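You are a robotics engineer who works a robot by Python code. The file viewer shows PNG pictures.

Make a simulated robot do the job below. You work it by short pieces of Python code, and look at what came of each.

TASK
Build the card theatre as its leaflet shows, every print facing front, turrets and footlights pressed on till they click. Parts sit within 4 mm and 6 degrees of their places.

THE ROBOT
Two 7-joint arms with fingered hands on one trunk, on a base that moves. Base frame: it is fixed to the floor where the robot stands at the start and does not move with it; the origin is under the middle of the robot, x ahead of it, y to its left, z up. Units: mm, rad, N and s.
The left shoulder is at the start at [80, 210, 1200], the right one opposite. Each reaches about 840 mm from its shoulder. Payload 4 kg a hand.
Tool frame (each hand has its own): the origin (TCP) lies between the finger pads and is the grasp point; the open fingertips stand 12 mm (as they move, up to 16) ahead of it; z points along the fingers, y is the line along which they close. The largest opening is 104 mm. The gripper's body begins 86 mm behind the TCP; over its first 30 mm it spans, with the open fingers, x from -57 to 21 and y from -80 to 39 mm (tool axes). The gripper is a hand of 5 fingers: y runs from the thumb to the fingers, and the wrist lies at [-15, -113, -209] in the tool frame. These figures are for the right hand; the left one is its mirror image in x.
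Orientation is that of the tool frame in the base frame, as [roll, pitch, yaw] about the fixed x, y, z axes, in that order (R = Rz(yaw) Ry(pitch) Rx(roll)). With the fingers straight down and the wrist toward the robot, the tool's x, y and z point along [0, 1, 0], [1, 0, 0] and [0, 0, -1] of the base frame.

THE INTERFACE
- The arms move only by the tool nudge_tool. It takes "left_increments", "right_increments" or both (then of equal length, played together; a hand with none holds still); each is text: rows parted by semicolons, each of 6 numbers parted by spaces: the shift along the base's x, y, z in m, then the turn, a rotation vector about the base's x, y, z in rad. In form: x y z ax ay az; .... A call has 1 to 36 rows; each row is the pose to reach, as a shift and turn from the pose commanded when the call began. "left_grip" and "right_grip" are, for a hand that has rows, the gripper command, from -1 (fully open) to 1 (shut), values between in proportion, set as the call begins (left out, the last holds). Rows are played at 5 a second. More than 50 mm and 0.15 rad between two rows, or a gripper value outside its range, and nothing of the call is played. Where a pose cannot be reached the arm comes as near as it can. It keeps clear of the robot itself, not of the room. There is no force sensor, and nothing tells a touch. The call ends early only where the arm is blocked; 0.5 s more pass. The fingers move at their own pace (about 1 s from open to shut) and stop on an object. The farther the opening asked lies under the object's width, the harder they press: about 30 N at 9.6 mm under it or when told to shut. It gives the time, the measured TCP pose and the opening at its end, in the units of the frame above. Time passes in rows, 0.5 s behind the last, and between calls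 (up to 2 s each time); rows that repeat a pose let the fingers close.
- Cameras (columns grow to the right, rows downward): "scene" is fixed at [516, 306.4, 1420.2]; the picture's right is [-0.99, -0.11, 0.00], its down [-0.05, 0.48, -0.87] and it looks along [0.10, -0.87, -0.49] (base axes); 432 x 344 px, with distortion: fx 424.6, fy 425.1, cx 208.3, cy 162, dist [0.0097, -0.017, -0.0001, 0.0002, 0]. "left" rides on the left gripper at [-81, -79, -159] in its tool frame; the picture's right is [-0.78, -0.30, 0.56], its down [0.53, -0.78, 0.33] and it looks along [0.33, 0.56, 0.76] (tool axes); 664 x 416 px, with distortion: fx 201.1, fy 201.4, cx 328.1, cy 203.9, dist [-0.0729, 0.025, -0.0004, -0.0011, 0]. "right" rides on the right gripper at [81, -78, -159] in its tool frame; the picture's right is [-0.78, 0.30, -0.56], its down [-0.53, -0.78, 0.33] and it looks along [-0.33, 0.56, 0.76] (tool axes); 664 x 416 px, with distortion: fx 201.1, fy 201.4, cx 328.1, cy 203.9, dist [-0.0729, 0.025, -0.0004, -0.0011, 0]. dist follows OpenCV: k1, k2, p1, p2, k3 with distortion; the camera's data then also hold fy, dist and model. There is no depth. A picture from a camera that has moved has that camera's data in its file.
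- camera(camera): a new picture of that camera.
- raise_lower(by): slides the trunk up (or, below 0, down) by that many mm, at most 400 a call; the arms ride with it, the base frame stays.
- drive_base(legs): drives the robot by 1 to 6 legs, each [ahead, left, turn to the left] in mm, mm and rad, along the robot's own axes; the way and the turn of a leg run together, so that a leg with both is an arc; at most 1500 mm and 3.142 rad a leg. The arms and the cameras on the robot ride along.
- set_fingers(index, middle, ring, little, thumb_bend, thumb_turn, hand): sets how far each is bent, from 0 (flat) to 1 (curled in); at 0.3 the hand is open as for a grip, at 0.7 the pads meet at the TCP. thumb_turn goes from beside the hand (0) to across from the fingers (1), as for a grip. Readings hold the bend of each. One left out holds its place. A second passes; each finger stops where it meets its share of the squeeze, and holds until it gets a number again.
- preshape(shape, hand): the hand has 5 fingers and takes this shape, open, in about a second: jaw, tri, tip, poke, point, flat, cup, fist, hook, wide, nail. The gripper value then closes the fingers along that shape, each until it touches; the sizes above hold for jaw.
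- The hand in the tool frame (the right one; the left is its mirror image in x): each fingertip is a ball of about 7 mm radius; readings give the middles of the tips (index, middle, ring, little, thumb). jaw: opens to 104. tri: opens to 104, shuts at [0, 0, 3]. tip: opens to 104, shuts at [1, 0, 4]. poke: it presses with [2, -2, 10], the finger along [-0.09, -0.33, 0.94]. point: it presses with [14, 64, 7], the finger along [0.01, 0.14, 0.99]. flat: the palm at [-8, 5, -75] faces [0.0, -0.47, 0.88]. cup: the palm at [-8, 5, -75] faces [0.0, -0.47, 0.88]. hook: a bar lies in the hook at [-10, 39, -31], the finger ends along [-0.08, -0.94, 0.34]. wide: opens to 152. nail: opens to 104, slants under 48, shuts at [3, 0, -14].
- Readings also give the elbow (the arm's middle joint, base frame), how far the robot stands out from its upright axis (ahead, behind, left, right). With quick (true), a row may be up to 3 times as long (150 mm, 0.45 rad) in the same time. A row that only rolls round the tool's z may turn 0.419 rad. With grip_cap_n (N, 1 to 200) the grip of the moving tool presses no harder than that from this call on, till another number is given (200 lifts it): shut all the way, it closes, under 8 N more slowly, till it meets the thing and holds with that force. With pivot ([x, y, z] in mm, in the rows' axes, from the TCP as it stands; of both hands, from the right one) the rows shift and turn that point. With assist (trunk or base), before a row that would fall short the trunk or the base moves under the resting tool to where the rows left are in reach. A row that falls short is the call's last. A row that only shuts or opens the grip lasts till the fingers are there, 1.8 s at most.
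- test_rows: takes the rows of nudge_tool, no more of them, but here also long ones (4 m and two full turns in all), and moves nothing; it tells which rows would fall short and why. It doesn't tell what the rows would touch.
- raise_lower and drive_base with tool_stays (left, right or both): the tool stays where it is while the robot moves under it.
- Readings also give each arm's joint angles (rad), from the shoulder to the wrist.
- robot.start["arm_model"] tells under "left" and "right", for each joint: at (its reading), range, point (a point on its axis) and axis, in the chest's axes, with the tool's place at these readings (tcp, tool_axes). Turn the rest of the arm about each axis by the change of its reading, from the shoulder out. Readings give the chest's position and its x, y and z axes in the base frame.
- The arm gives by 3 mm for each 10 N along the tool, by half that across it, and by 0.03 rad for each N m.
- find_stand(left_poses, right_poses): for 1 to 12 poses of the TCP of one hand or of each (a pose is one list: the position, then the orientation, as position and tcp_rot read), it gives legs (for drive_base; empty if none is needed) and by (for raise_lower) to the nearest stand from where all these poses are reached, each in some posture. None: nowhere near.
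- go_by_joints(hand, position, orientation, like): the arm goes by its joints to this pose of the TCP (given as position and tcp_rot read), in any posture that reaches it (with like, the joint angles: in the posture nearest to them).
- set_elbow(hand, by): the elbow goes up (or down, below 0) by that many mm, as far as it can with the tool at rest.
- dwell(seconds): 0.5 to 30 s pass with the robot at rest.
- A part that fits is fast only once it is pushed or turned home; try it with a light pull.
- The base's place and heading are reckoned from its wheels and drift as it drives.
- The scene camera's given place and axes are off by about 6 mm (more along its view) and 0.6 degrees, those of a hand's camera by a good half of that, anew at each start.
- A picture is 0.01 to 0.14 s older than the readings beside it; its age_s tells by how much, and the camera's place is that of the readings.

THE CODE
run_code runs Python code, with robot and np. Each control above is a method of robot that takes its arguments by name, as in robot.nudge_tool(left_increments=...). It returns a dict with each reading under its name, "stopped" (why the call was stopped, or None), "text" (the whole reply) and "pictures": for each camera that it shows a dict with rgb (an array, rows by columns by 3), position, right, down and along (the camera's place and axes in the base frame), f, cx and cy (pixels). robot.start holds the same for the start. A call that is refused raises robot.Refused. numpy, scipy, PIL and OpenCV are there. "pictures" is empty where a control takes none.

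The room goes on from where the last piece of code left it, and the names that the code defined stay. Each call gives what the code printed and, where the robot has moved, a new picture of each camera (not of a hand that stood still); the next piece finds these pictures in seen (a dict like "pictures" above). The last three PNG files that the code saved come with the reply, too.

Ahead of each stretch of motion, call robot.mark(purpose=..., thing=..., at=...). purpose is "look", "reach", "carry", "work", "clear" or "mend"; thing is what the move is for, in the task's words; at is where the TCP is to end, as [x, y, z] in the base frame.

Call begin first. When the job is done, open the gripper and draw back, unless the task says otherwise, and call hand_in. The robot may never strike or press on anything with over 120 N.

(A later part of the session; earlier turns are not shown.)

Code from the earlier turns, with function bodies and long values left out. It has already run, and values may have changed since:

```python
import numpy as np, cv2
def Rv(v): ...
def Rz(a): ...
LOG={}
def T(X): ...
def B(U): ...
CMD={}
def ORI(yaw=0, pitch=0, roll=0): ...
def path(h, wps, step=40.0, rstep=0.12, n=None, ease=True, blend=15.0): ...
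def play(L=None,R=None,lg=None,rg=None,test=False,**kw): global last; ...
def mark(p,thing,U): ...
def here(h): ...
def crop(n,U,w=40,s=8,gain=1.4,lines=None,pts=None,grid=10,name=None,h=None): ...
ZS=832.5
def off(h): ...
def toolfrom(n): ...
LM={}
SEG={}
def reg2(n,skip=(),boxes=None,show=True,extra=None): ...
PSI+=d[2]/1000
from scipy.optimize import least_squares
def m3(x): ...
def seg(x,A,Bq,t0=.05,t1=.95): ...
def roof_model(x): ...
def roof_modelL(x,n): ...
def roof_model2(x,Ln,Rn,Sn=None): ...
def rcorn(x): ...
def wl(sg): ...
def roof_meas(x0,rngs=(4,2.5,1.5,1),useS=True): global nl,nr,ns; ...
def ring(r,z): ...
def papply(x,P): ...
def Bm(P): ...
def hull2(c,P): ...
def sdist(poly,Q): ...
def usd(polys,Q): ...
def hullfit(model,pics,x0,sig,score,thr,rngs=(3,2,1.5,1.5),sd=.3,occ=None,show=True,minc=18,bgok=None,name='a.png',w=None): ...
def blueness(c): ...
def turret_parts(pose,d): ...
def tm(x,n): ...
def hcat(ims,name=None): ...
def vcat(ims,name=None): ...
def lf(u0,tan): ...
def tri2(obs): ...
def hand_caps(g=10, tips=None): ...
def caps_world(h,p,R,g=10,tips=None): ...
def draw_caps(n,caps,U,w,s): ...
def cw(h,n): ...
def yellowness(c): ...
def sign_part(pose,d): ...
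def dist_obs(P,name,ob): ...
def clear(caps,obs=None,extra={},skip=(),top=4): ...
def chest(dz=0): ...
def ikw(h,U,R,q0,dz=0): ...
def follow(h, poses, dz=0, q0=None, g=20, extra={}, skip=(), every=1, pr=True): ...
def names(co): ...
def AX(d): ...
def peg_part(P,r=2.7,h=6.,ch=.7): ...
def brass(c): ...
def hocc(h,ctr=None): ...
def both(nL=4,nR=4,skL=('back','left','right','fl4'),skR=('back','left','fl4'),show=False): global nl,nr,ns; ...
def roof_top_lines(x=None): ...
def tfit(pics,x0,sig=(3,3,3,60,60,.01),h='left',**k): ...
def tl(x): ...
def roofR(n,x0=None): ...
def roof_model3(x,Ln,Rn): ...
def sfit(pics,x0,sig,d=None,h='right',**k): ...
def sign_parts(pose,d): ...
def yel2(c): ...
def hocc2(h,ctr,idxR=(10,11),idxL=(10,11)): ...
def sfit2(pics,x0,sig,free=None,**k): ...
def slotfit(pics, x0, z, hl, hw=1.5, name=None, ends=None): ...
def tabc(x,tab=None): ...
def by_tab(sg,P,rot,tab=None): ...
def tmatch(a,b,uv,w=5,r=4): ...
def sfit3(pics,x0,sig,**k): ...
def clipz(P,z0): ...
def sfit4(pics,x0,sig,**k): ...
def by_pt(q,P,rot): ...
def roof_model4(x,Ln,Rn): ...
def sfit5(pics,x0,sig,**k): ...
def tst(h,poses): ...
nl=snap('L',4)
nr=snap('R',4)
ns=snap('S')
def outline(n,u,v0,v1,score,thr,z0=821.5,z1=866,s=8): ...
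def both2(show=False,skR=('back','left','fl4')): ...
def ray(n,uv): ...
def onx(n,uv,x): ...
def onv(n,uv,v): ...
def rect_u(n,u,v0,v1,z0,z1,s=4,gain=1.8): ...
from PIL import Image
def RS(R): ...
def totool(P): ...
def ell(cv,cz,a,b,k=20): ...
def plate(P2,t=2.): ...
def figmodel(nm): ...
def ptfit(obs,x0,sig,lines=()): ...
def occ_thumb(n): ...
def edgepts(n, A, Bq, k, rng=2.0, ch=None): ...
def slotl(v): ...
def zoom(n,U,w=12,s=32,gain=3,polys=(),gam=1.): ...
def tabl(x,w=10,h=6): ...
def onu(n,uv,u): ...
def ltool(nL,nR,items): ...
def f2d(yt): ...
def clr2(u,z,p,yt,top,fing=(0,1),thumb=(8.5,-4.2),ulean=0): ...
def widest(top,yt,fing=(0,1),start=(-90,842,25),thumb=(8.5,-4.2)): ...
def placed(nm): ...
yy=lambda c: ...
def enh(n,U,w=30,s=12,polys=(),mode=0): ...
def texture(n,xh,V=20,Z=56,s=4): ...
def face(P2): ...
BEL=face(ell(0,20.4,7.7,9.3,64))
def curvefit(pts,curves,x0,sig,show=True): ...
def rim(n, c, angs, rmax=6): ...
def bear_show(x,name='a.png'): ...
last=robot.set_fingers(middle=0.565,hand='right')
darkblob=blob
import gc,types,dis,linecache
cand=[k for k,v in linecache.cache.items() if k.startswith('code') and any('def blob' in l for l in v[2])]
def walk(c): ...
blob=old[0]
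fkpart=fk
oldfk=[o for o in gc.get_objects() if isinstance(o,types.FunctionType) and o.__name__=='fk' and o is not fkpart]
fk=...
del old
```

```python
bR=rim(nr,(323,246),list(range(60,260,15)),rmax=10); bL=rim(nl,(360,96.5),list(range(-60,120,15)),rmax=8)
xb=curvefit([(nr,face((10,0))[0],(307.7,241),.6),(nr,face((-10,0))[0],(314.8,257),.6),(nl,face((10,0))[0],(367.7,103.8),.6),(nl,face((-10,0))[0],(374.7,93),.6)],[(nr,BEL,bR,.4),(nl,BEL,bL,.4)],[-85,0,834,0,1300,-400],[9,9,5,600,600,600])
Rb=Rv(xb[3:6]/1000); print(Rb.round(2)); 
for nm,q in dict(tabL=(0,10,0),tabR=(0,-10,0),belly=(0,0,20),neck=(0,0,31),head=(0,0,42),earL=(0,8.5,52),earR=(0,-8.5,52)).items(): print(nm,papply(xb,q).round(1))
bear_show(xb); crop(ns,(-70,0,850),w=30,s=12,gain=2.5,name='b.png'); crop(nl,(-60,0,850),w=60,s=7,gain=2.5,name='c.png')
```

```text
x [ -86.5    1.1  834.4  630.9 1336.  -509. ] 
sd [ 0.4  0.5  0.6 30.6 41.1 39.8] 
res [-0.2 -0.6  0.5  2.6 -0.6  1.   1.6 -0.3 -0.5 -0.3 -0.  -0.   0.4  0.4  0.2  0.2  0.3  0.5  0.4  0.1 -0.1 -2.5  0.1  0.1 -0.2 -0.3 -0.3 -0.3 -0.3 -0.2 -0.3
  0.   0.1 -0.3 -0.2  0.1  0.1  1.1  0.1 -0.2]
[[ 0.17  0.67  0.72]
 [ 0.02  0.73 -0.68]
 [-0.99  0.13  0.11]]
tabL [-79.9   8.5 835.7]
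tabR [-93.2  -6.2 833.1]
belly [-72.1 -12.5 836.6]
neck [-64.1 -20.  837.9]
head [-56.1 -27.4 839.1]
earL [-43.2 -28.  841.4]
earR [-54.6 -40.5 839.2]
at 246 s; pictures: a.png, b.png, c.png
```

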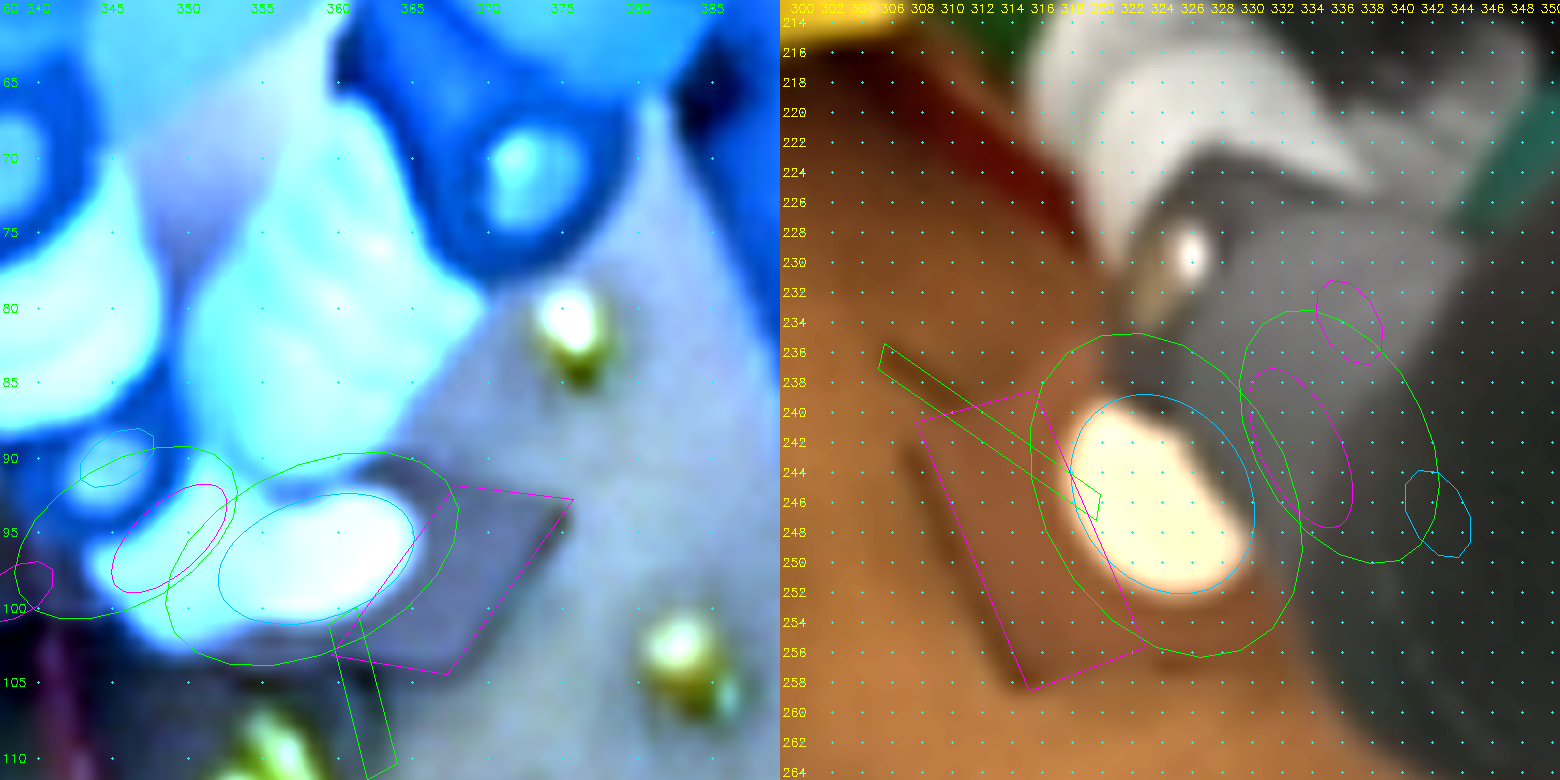

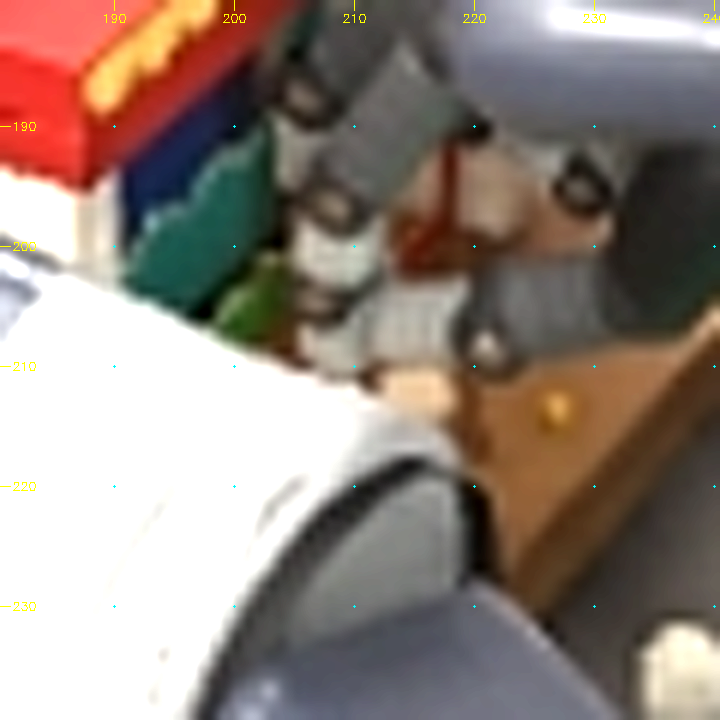

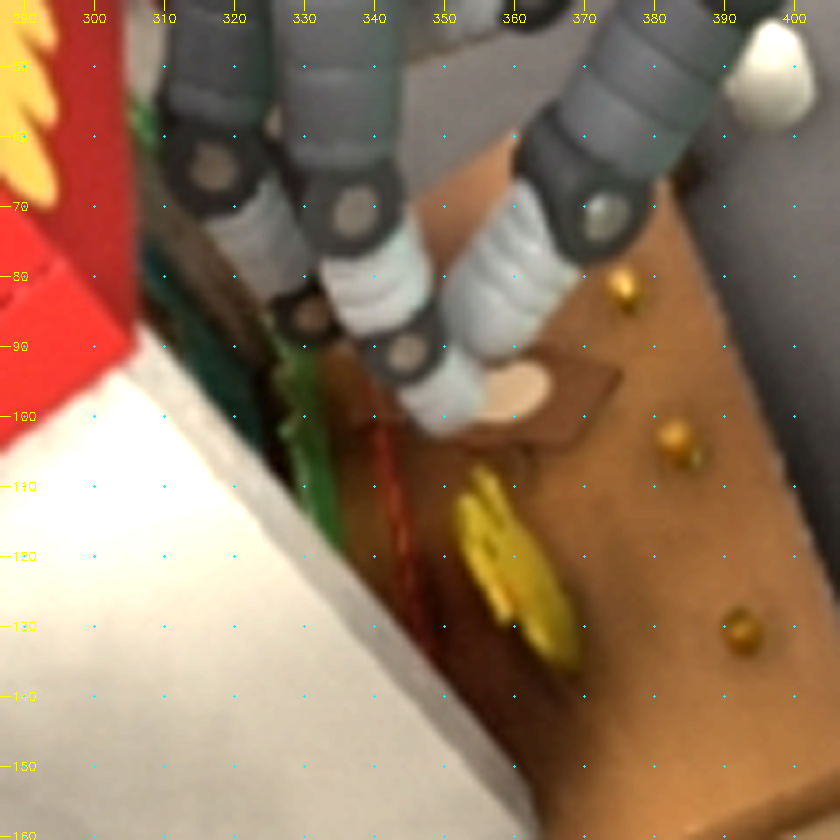

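```python
TI=np.array([6.5,32,5.8]); TM=np.array([-11,32.5,3.3]); TMID=(TI+TM)/2
def pose_tips(Pi,Pm,pitch=25,ti=None,tm=None):
    # tool pose (stage) that puts index and middle tip centres on the line Pi-Pm (middles matched)
    ti=TI if ti is None else ti; tm=TM if tm is None else tm
    d=np.array(Pi)-Pm; d=d/np.linalg.norm(d)
    def Rm(a): return Rv(np.array([0,0,a[0]]))@Rv(np.array([a[1],0,0]))@RS(ORI(0,pitch))
    e=(ti-tm)/np.linalg.norm(ti-tm); a=least_squares(lambda a:Rm(a)@e-d,[0,0]).x; R=Rm(a)
    return (np.array(Pi)+Pm)/2-R@((ti+tm)/2),Rz(PSI)@R,np.degrees(a)
Li=np.array([-8,6.5,14.]); Lm=np.array([-8,-8.1,23.5])
Pi,Pm=papply(xb,Li),papply(xb,Lm); print(Pi,Pm)
U1,R1,a1=pose_tips(Pi,Pm); print(U1,a1)
from scipy.spatial.transform import Rotation as Ro
def flatpose(u,v,psi):
    Rf=Rv(np.array([0,0,np.radians(psi)]))@np.array([[0,0,1.],[0,1,0],[-1,0,0]])
    return np.r_[u,v,ZS+1,Ro.from_matrix(Rf).as_rotvec()*1000]
seq=[flatpose(*a) for a in [(-97,2,-42),(-104,2,-25),(-112,1,-10),(-119,0,0)]]
ps=[pose_tips(papply(x,Li),papply(x,Lm)) for x in seq]
for U_,R_,a_ in [(U1,R1,a1)]+ps: print(U_.round(1),a_.round(1),clear(caps_world('right',U_,R_,10,np.array([TI,TM,[-24.8,-6.8,-56.7],[-36.4,-9.3,-62.8],[5.5,19,-11]])),extra={'duck':([-73,27,833],[-68,64,872])},skip=('stage','mat'),top=3))
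print(tst('right',[(U1+[0,0,6],R1),(U1,R1)]+[(p[0],p[1]) for p in ps]+[((-110,-3,850),ORI(-10,30)),((-126,-3,829),ORI(-10,30)),((-138,-3,846),ORI(-10,25))]))
print(clr2(U1[0],U1[2]+8,25,32,0))
```

```text
[-73.42  -3.77 844.68] [-76.29 -20.93 843.89]
[-105.22   -4.33  835.36] [-7.54 10.64]
[-105.2   -4.3  835.4] [-7.5 10.6] [(9.5, 'body', 'i1'), (23.6, 'duck', 'i1'), (37.4, 'roof', 'i3')]
[-114.1   -3.8  832.7] [-7.   8.1] [(18.2, 'body', 'i1'), (23.8, 'duck', 'i1'), (44.8, 'wallR', 'm1')]
[-118.6   -8.6  832.7] [10.   8.1] [(18.9, 'duck', 'i1'), (21.5, 'body', 'm1'), (48.2, 'roof', 'm3')]
[-123.4  -13.   832.7] [25.   8.1] [(18.6, 'duck', 'i1'), (25.7, 'body', 'm1'), (40.9, 'wallR', 'l1')]
[-127.8  -15.8  832.7] [35.   8.1] [(22.7, 'duck', 'i1'), (31.2, 'body', 'm1'), (36.2, 'wallR', 'l1')]
every row is in reach
right fingertips at the last pose, as now bent (base frame): [[541.0, -484.0, 852.0], [534.0, -501.0, 856.0], [482.0, -482.0, 896.0], [472.0, -488.0, 900.0], [530.0, -479.0, 858.0]]
{'fig': np.float64(843.1456555670367), 'roof': np.float64(23.546706379879026), 'pros': np.float64(24.228348009411057), 'strip': np.float64(20.58874760207445), 'green': np.float64(29.21652242945646), 'floor': np.float64(9.954834690147209)}
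at 246 s; pictures: scene
```

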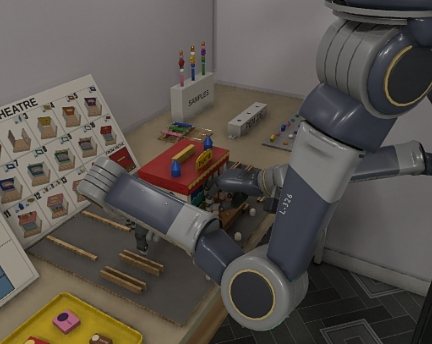

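```python
TI=np.array([6.5,32,5.3]); TM=np.array([-11,32.5,3.9])
U1,R1,a1=pose_tips(Pi,Pm); print(U1,a1)
o=np.array([-1.5,1.5,1.5]); U=U1+[0,0,7]-o
mark('mend','bear figure',U)
last=play(R=path('right',[(U,R1)],n=3))
last=robot.set_fingers(index=0.495,middle=0.495,thumb_bend=0.84,hand='right')
print(last['right_bend'],last['right_fingertips'],off('right'))
for k in ('fs0','fe0-1','fe01'): SEG0=globals().setdefault('SEG0',{}); SEG0[k]=SEG.pop(k)
both2(show=True); pT,RT=toolfrom(nr); print(T(pT),[T(pT+RT@np.array(t)).round(1) for t in last['right_fingertips']])
bear_show(xb); crop(nl,(-70,0,850),w=50,s=8,gain=2.2,name='c.png')
```

```text
[-105.1    -4.04  835.19] [-9.05  7.42]
t 246.5 chest z 1290.2
right at [-105.17   -3.77  842.4 ] off [-1.57  1.77  1.71] rot off [-4.12  2.39  4.09] gap 0.0 q [ 0.46 -0.58 -0.94  1.64 -1.59 -0.6   1.49] elb [-558. -147. 1046.]
[0.53, 0.49, 0.95, 0.96, 0.83, 1.0] [[5.5, 28.2, 6.2], [-10.9, 34.0, 4.3], [-24.8, -6.8, -56.7], [-36.4, -9.3, -62.8], [6.1, 16.4, -8.7]] [-1.39  1.85  1.91]
pic L112
pic R110
pic S70
L112 per [ 0.21 -0.26 -0.11  0.45  0.79 -0.19] fl1:2/0.7 fl2:2/0.6 peg1:2/0.1 peg2:2/0.3 peg3:2/1.2 peg4:2/0.5 front:7/0.3 left:2/0.4 fs-1:2/0.2
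R110 per [ 0.01  0.02  0.08  0.65 -0.09 -0.86] fl1:2/1.3 fl2:2/0.4 fl3:2/1.0 peg1:2/0.5 peg2:2/0.4 front:4/0.1
[-104.85   -3.71  842.63] [array([-76.3,  -3.4, 849.5]), array([-74.4, -20.7, 851.6]), array([-139.1,  -29.4,  887.8]), array([-145.7,  -40.6,  890.8]), array([-93.1,  -1.3, 858.1])]
at 248 s; pictures: scene, right, a.png, c.png
```

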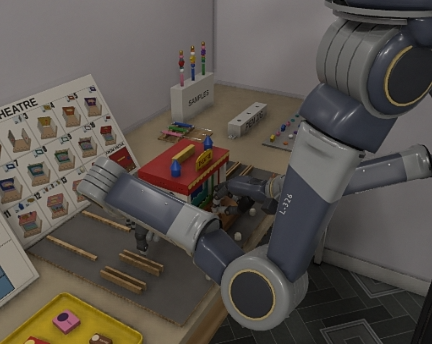

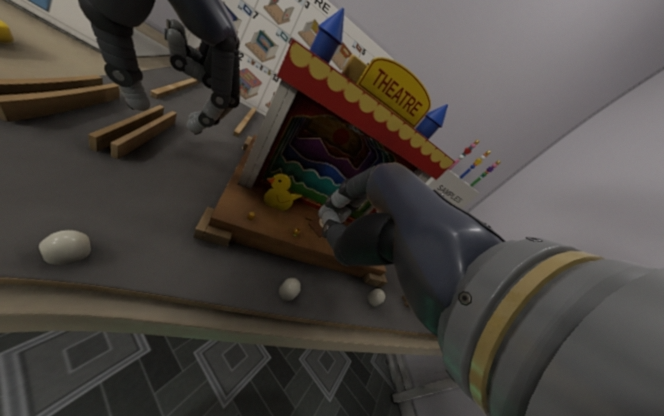

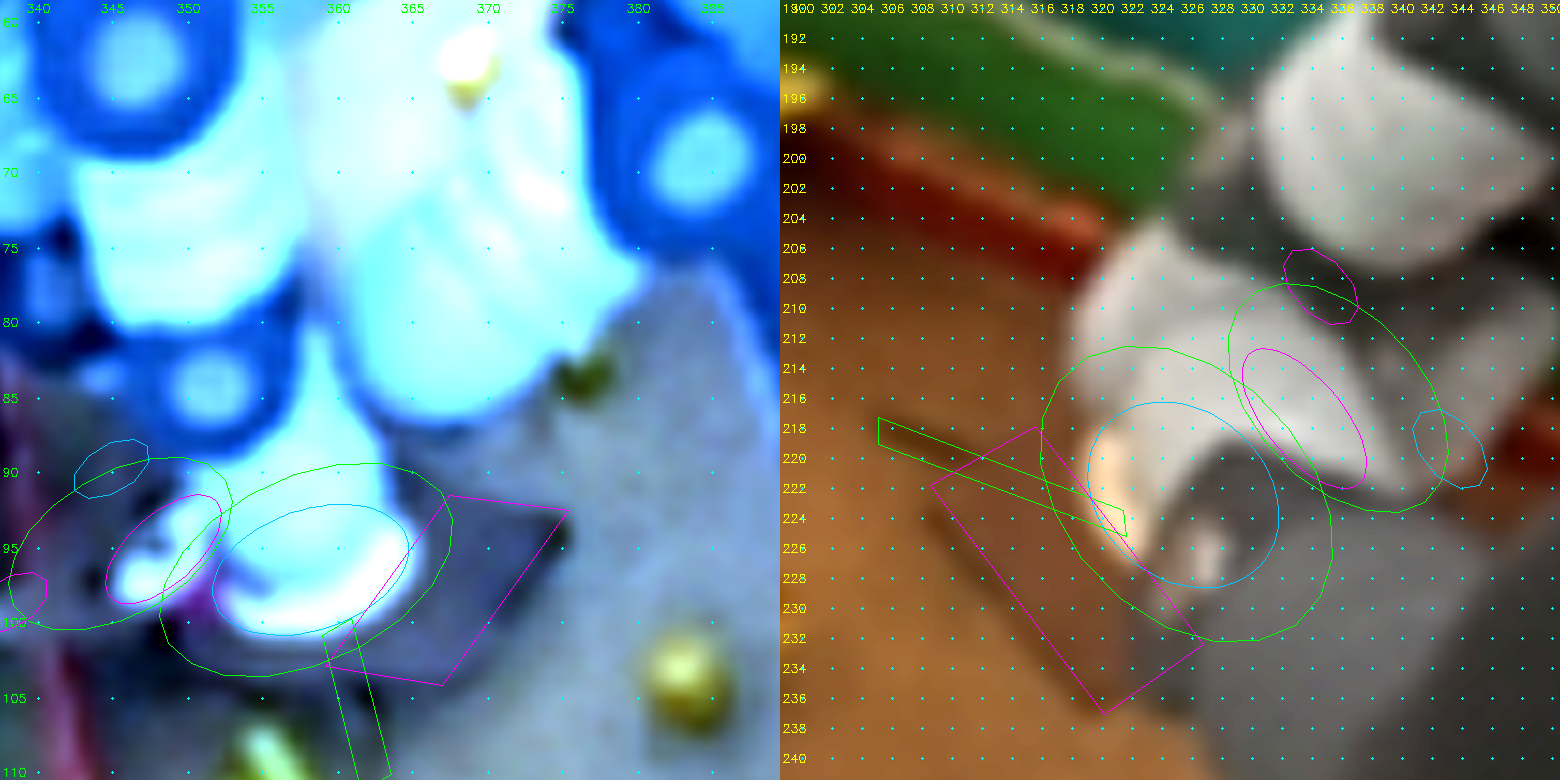

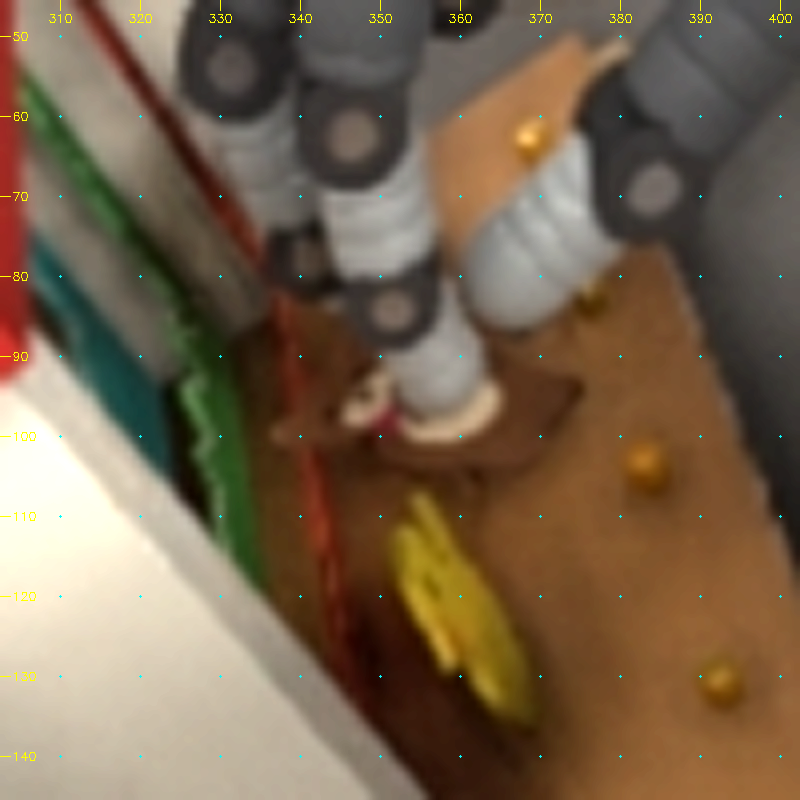

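```python
def tipsS(n=None):
    n=n or nr; pT,RT=toolfrom(n); return np.array([T(pT+RT@np.array(t)) for t in LOG[n]['state']['right_fingertips']])
def local(x,P): return (np.atleast_2d(P)-x[:3])@Rv(x[3:6]/1000)
p0=here('right'); Rn=CMD['right'][1]
mark('mend','bear figure',p0+[-1,0,-7.5])
last=play(R=[(B(p0+d),Rn) for d in np.array([[-.5,0,-3],[-1,0,-5.5],[-1,0,-7.5]])])
print(last['right_bend'],last['right_fingertips'],off('right'))
both2(); print(tipsS().round(1)[[0,1,4]],local(xb,tipsS()[:2]).round(1))
bear_show(xb)
```

```text
t 248.8 chest z 1290.2
right at [-106.93   -4.24  834.6 ] off [-2.34  1.3   1.41] rot off [-6.25  1.73  3.96] gap 7.4 q [ 0.45 -0.57 -0.93  1.61 -1.6  -0.61  1.52] elb [-558. -153. 1044.]
[0.49, 0.49, 0.95, 0.96, 0.83, 1.0] [[5.1, 34.0, 5.2], [-10.9, 34.0, 4.3], [-24.8, -6.8, -56.7], [-36.4, -9.3, -62.8], [6.2, 16.9, -9.8]] [-2.34  1.3   1.41]
pic L113
pic R111
pic S71
[[-73.2  -5.4 845.1]
 [-76.  -21.2 843.9]
 [-94.7  -1.8 851.5]] [[-8.4  5.5 15.3]
 [-8.  -8.1 23.9]]
at 249 s; pictures: scene, right, a.png
```

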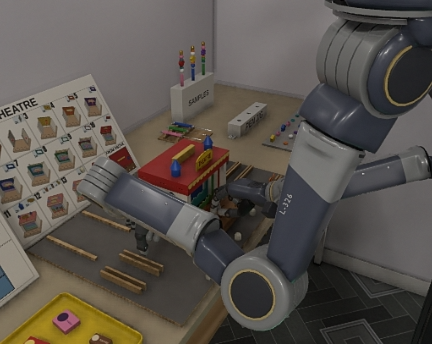

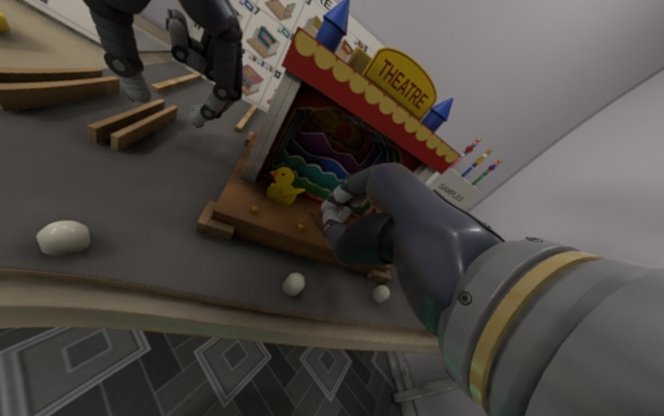

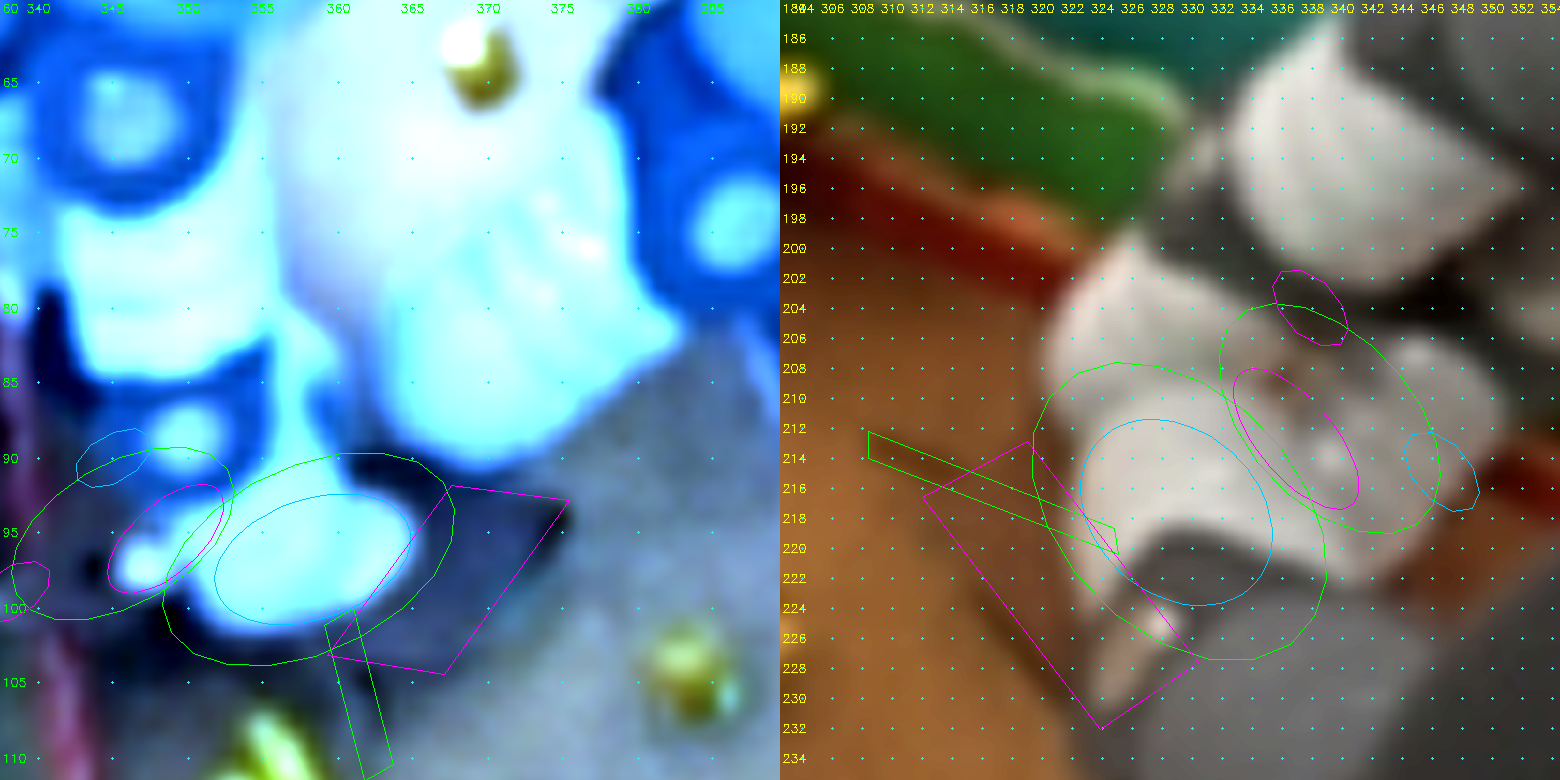

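```python
p0=here('right'); Rn=CMD['right'][1]; tm_=tipsS()[:2].mean(0)-off('right')
def about(p,R,piv,rot,d):
    D=Rv(np.array(rot,float)); return (B(piv+D@(p-piv)+np.array(d,float)),Rz(PSI)@D@RS(R))
P=[about(p0,Rn,tm_,(r,0,0),d) for r,d in [(0,(0,0,-2)),(0,(-2.5,0,-2.3)),(0,(-6,0,-2.7)),(-.03,(-9.5,.5,-4)),(-.055,(-12,1,-4.6))]]
mark('mend','bear figure',T(P[-1][0]))
last=play(R=P)
print(last['right_bend'],last['right_fingertips'],off('right'))
both2(); print(tipsS().round(1)[[0,1,4]])
xg=flatpose(-98,2,-43); print(local(xg,tipsS()[:2]).round(1)); bear_show(xg)
```

```text
t 250.3 chest z 1290.3
right at [-117.14   -3.24  832.  ] off [-0.54  1.86  3.89] rot off [-1.72  2.7   3.16] gap 8.2 q [ 0.43 -0.58 -0.94  1.59 -1.67 -0.67  1.55] elb [-560. -151. 1044.]
[0.48, 0.5, 0.95, 0.96, 0.83, 1.0] [[6.0, 34.4, 4.3], [-10.0, 33.3, 3.8], [-24.8, -6.8, -56.7], [-36.4, -9.3, -62.8], [6.2, 16.9, -9.8]] [-0.54  1.86  3.89]
pic L114
pic R112
pic S72
[[ -83.8   -4.   842.4]
 [ -87.4  -19.5  841.2]
 [-105.4   -0.8  847.6]]
[[-8.5  5.3 14.5]
 [-7.4 -8.5 22.4]]
at 250 s; pictures: scene, right, a.png
```

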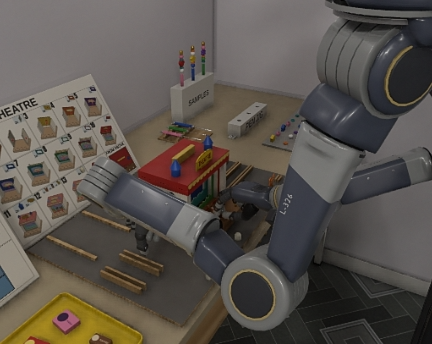

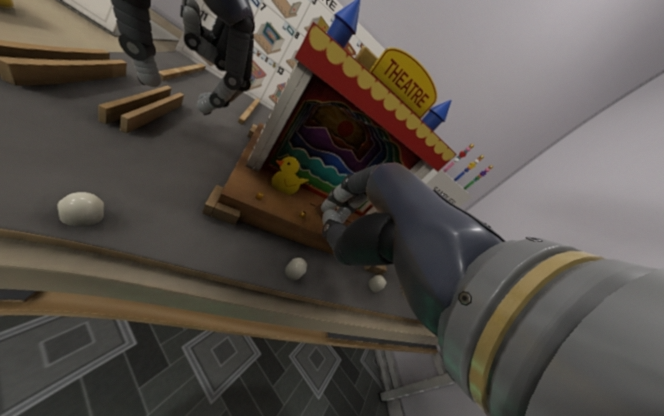

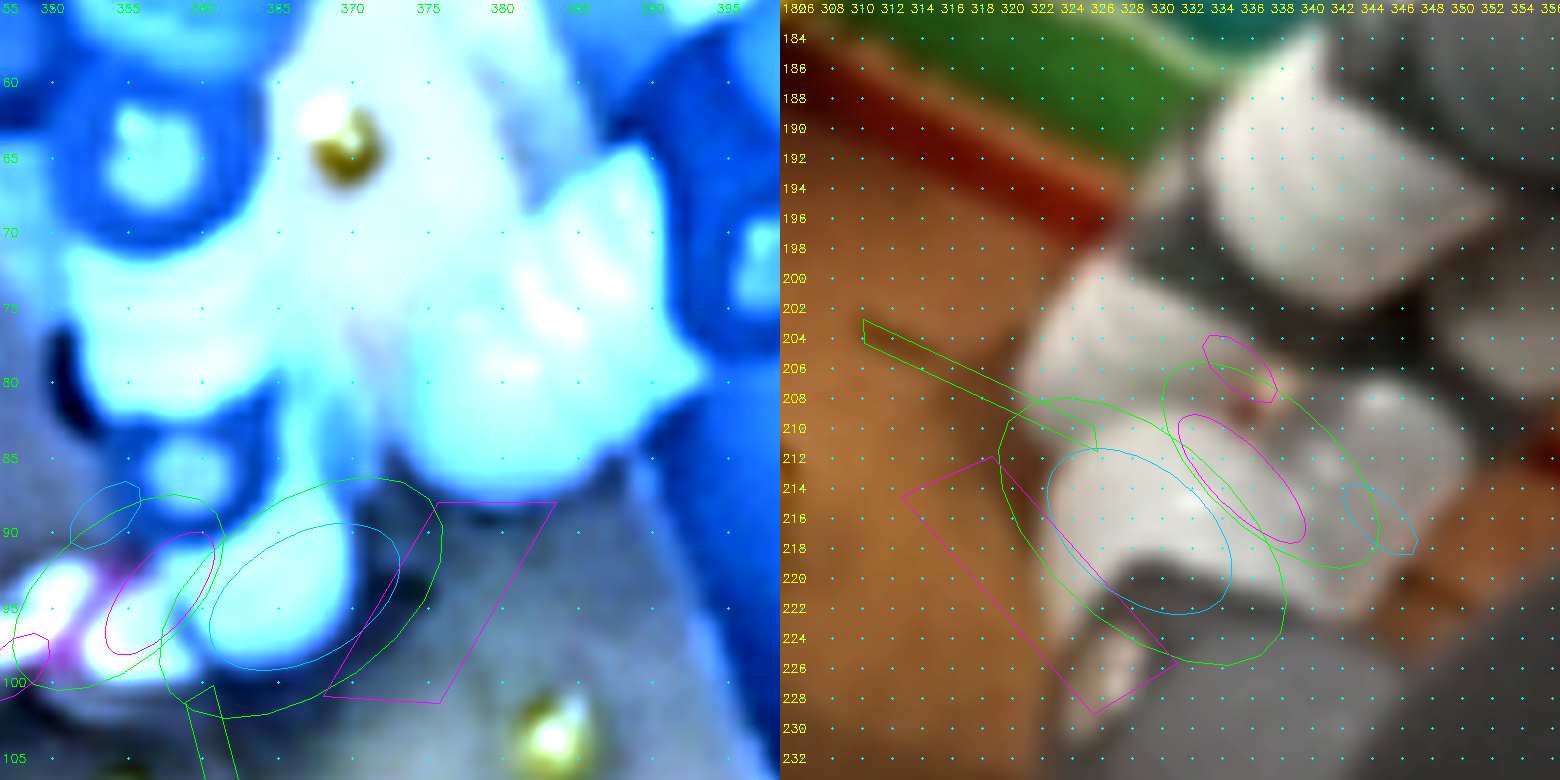

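```python
print(local(xb,tipsS()[:2]).round(1))
bear_show(xb)
ims=[zoom(n,(-66,-16,838),w=28,s=11,gain=2.5) for n in ('L112','L113','L114')]
Image.fromarray(np.hstack(ims)).save('b.png'); crop(ns,(-70,-10,845),w=26,s=14,gain=2.2,name='c.png')
```

```text
[[ -7.5  -0.9   6.4]
 [ -7.2 -14.9  14.2]]
at 250 s; pictures: a.png, b.png, c.png
```

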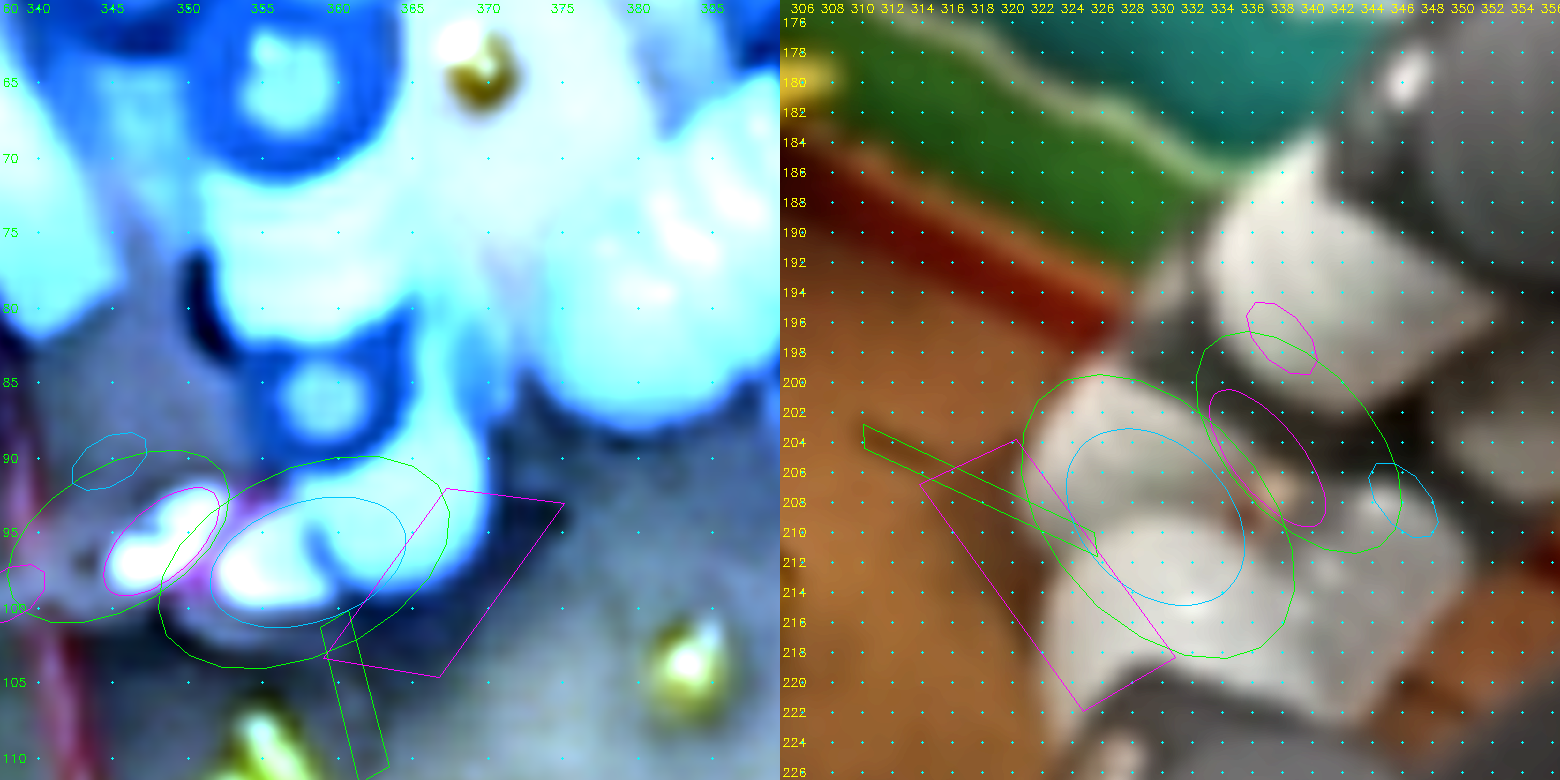

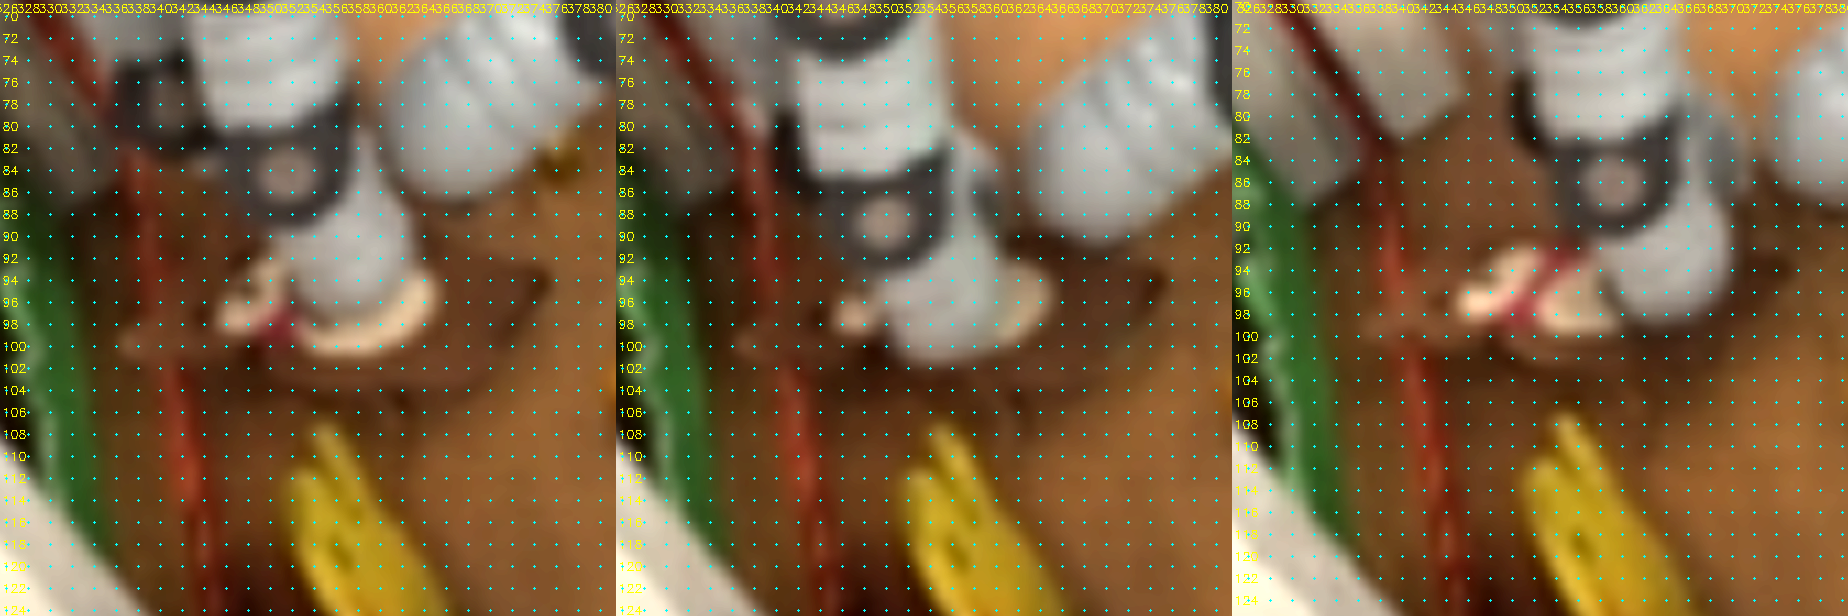

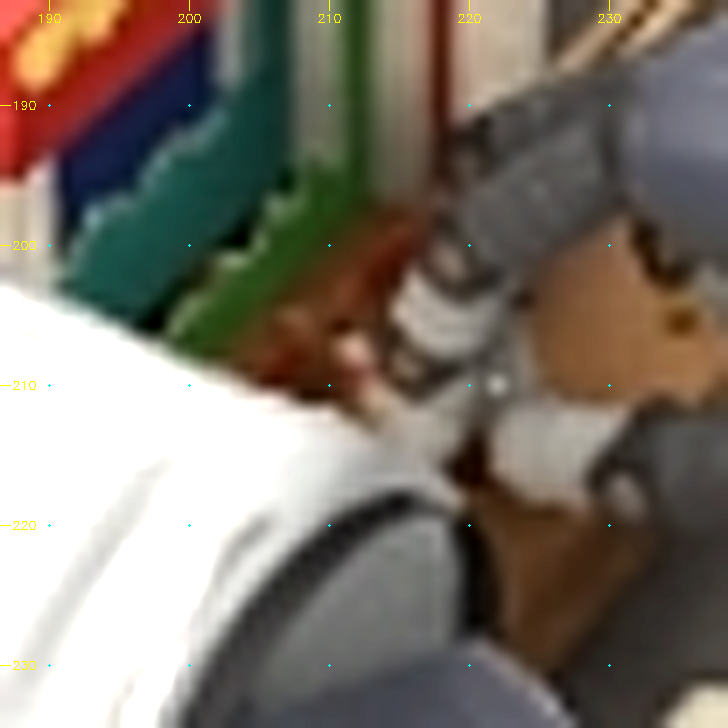

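```python
p0=here('right'); Rn=CMD['right'][1]; tm_=tipsS()[:2].mean(0)-off('right')
P=[about(p0,Rn,tm_,(r,0,0),d) for r,d in [(0,(3,0,5)),(0,(14,-1.5,7.5)),(0,(13,-1.3,4)),(0,(10.5,-1,0.8)),(0,(8,-1,-.8)),(0,(4.5,-.7,-1.2)),(-.02,(1,0,-2.2)),(-.045,(-2,.6,-3.2))]]
mark('mend','bear figure',T(P[-1][0]))
last=play(R=P)
print(last['right_bend'],last['right_fingertips'],off('right'))
both2(); print(tipsS().round(1)[[0,1,4]])
xg=flatpose(-98,2,-43); print(local(xg,tipsS()[:2]).round(1)); bear_show(xg); crop(nl,(-75,-5,845),w=40,s=10,gain=2.4,name='c.png')
```

```text
t 252.4 chest z 1288.2
right at [-117.64   -3.35  829.4 ] off [0.96 1.59 4.86] rot off [-2.82 -7.2   2.38] gap 7.6 q [ 0.39 -0.53 -0.98  1.56 -1.65 -0.76  1.54] elb [-553. -162. 1037.]
[0.49, 0.47, 0.95, 0.96, 0.84, 1.0] [[6.0, 34.4, 4.3], [-11.2, 37.4, 3.8], [-24.8, -6.8, -56.7], [-36.4, -9.3, -62.8], [6.2, 16.9, -9.8]] [0.96 1.59 4.86]
pic L115
pic R113
pic S73
[[ -83.9   -3.7  841. ]
 [ -84.1  -21.1  842.3]
 [-105.6   -0.2  845.8]]
[[-7.1  5.5 14.2]
 [-8.4 -7.4 25.9]]
at 252 s; pictures: scene, a.png, c.png
```

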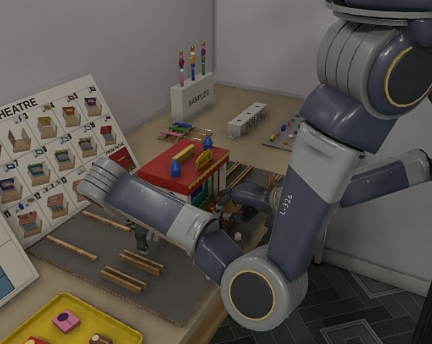

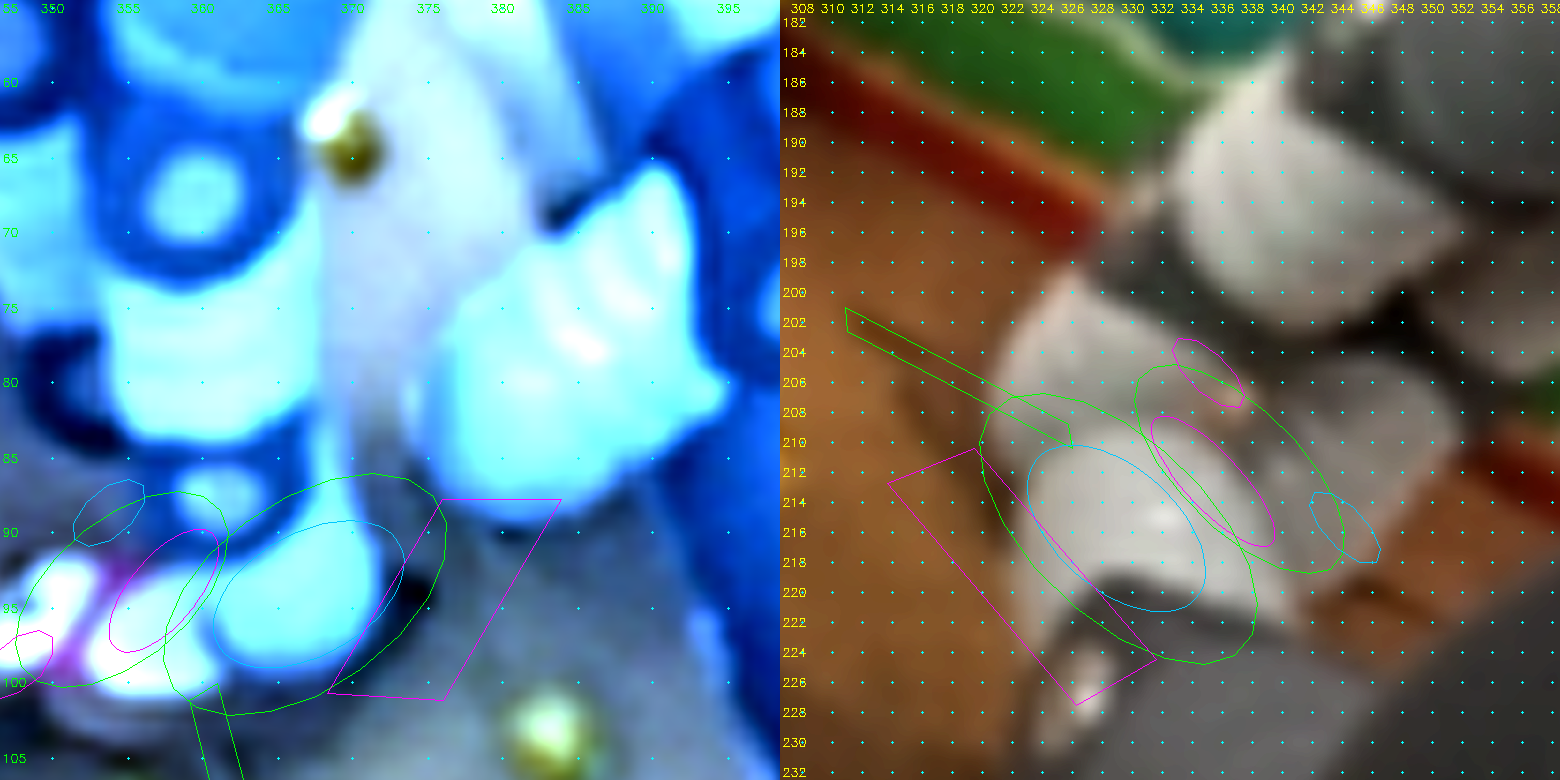

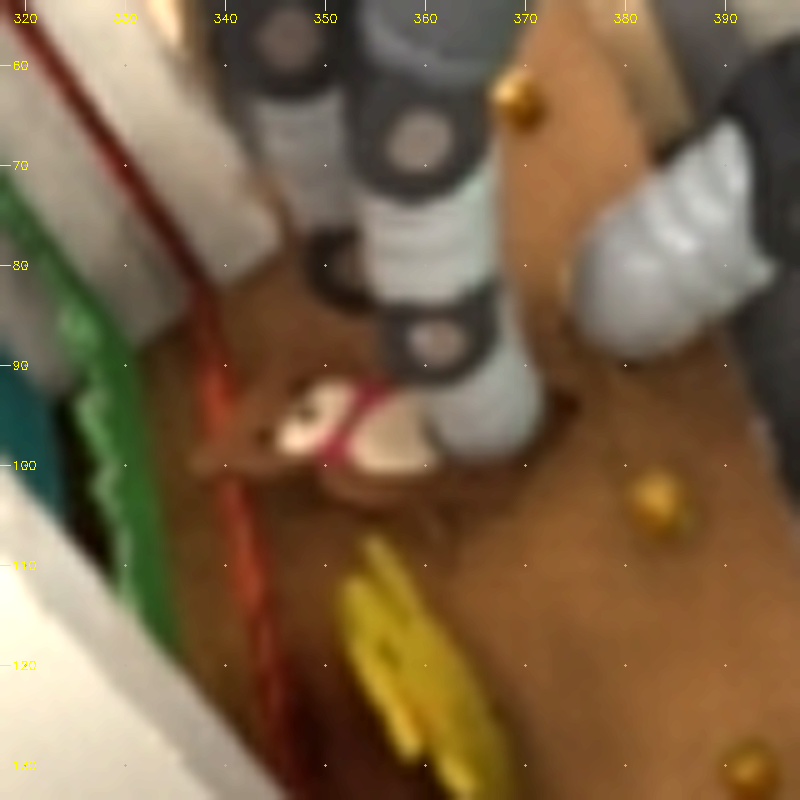

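```python
print(local(xb,tipsS()[:2]).round(1))
p0=here('right'); Rn=CMD['right'][1]
mark('mend','bear figure',p0+[-7,0,-1.2])
last=robot.set_fingers(middle=0.39,hand='right')
print(last['right_bend'],last['right_fingertips'],off('right'))
last=play(R=[(B(p0+d),Rn) for d in np.array([[-.5,0,-1],[-2.5,0,-1.2],[-5,0,-1.2],[-7,0,-1.2]])])
print(last['right_bend'],last['right_fingertips'],off('right'))
both2(); print(tipsS().round(1)[[0,1,4]])
print(local(xb,tipsS()[:2]).round(1)); bear_show(xb); crop(nl,(-75,-5,845),w=40,s=10,gain=2.4,name='c.png')
```

```text
[[ -6.1  -0.9   5.9]
 [ -7.7 -13.6  17.7]]
[0.48, 0.39, 0.95, 0.96, 0.84, 1.0] [[6.0, 34.4, 4.3], [-11.1, 47.6, 4.7], [-24.8, -6.8, -56.7], [-36.4, -9.3, -62.8], [6.2, 16.9, -9.8]] [-0.44  0.31  4.16]
t 254.8 chest z 1288.2
right at [-125.59   -2.98  827.8 ] off [0.01 1.96 4.46] rot off [-3.65 -6.06  3.42] gap 8.5 q [ 0.36 -0.55 -0.96  1.56 -1.67 -0.76  1.57] elb [-553. -169. 1039.]
[0.48, 0.39, 0.95, 0.96, 0.84, 1.0] [[5.1, 36.3, 4.8], [-11.2, 47.7, 3.9], [-24.8, -6.8, -56.7], [-36.4, -9.3, -62.8], [6.2, 16.9, -9.8]] [0.01 1.96 4.46]
pic L116
pic R114
pic S74
[[ -90.1   -4.2  839.7]
 [ -82.9  -21.9  845.1]
 [-113.6    0.4  844.2]]
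[[ -5.9  -5.6   1.6]
 [-10.3 -13.1  19.5]]
at 255 s; pictures: scene, right, a.png, c.png
```

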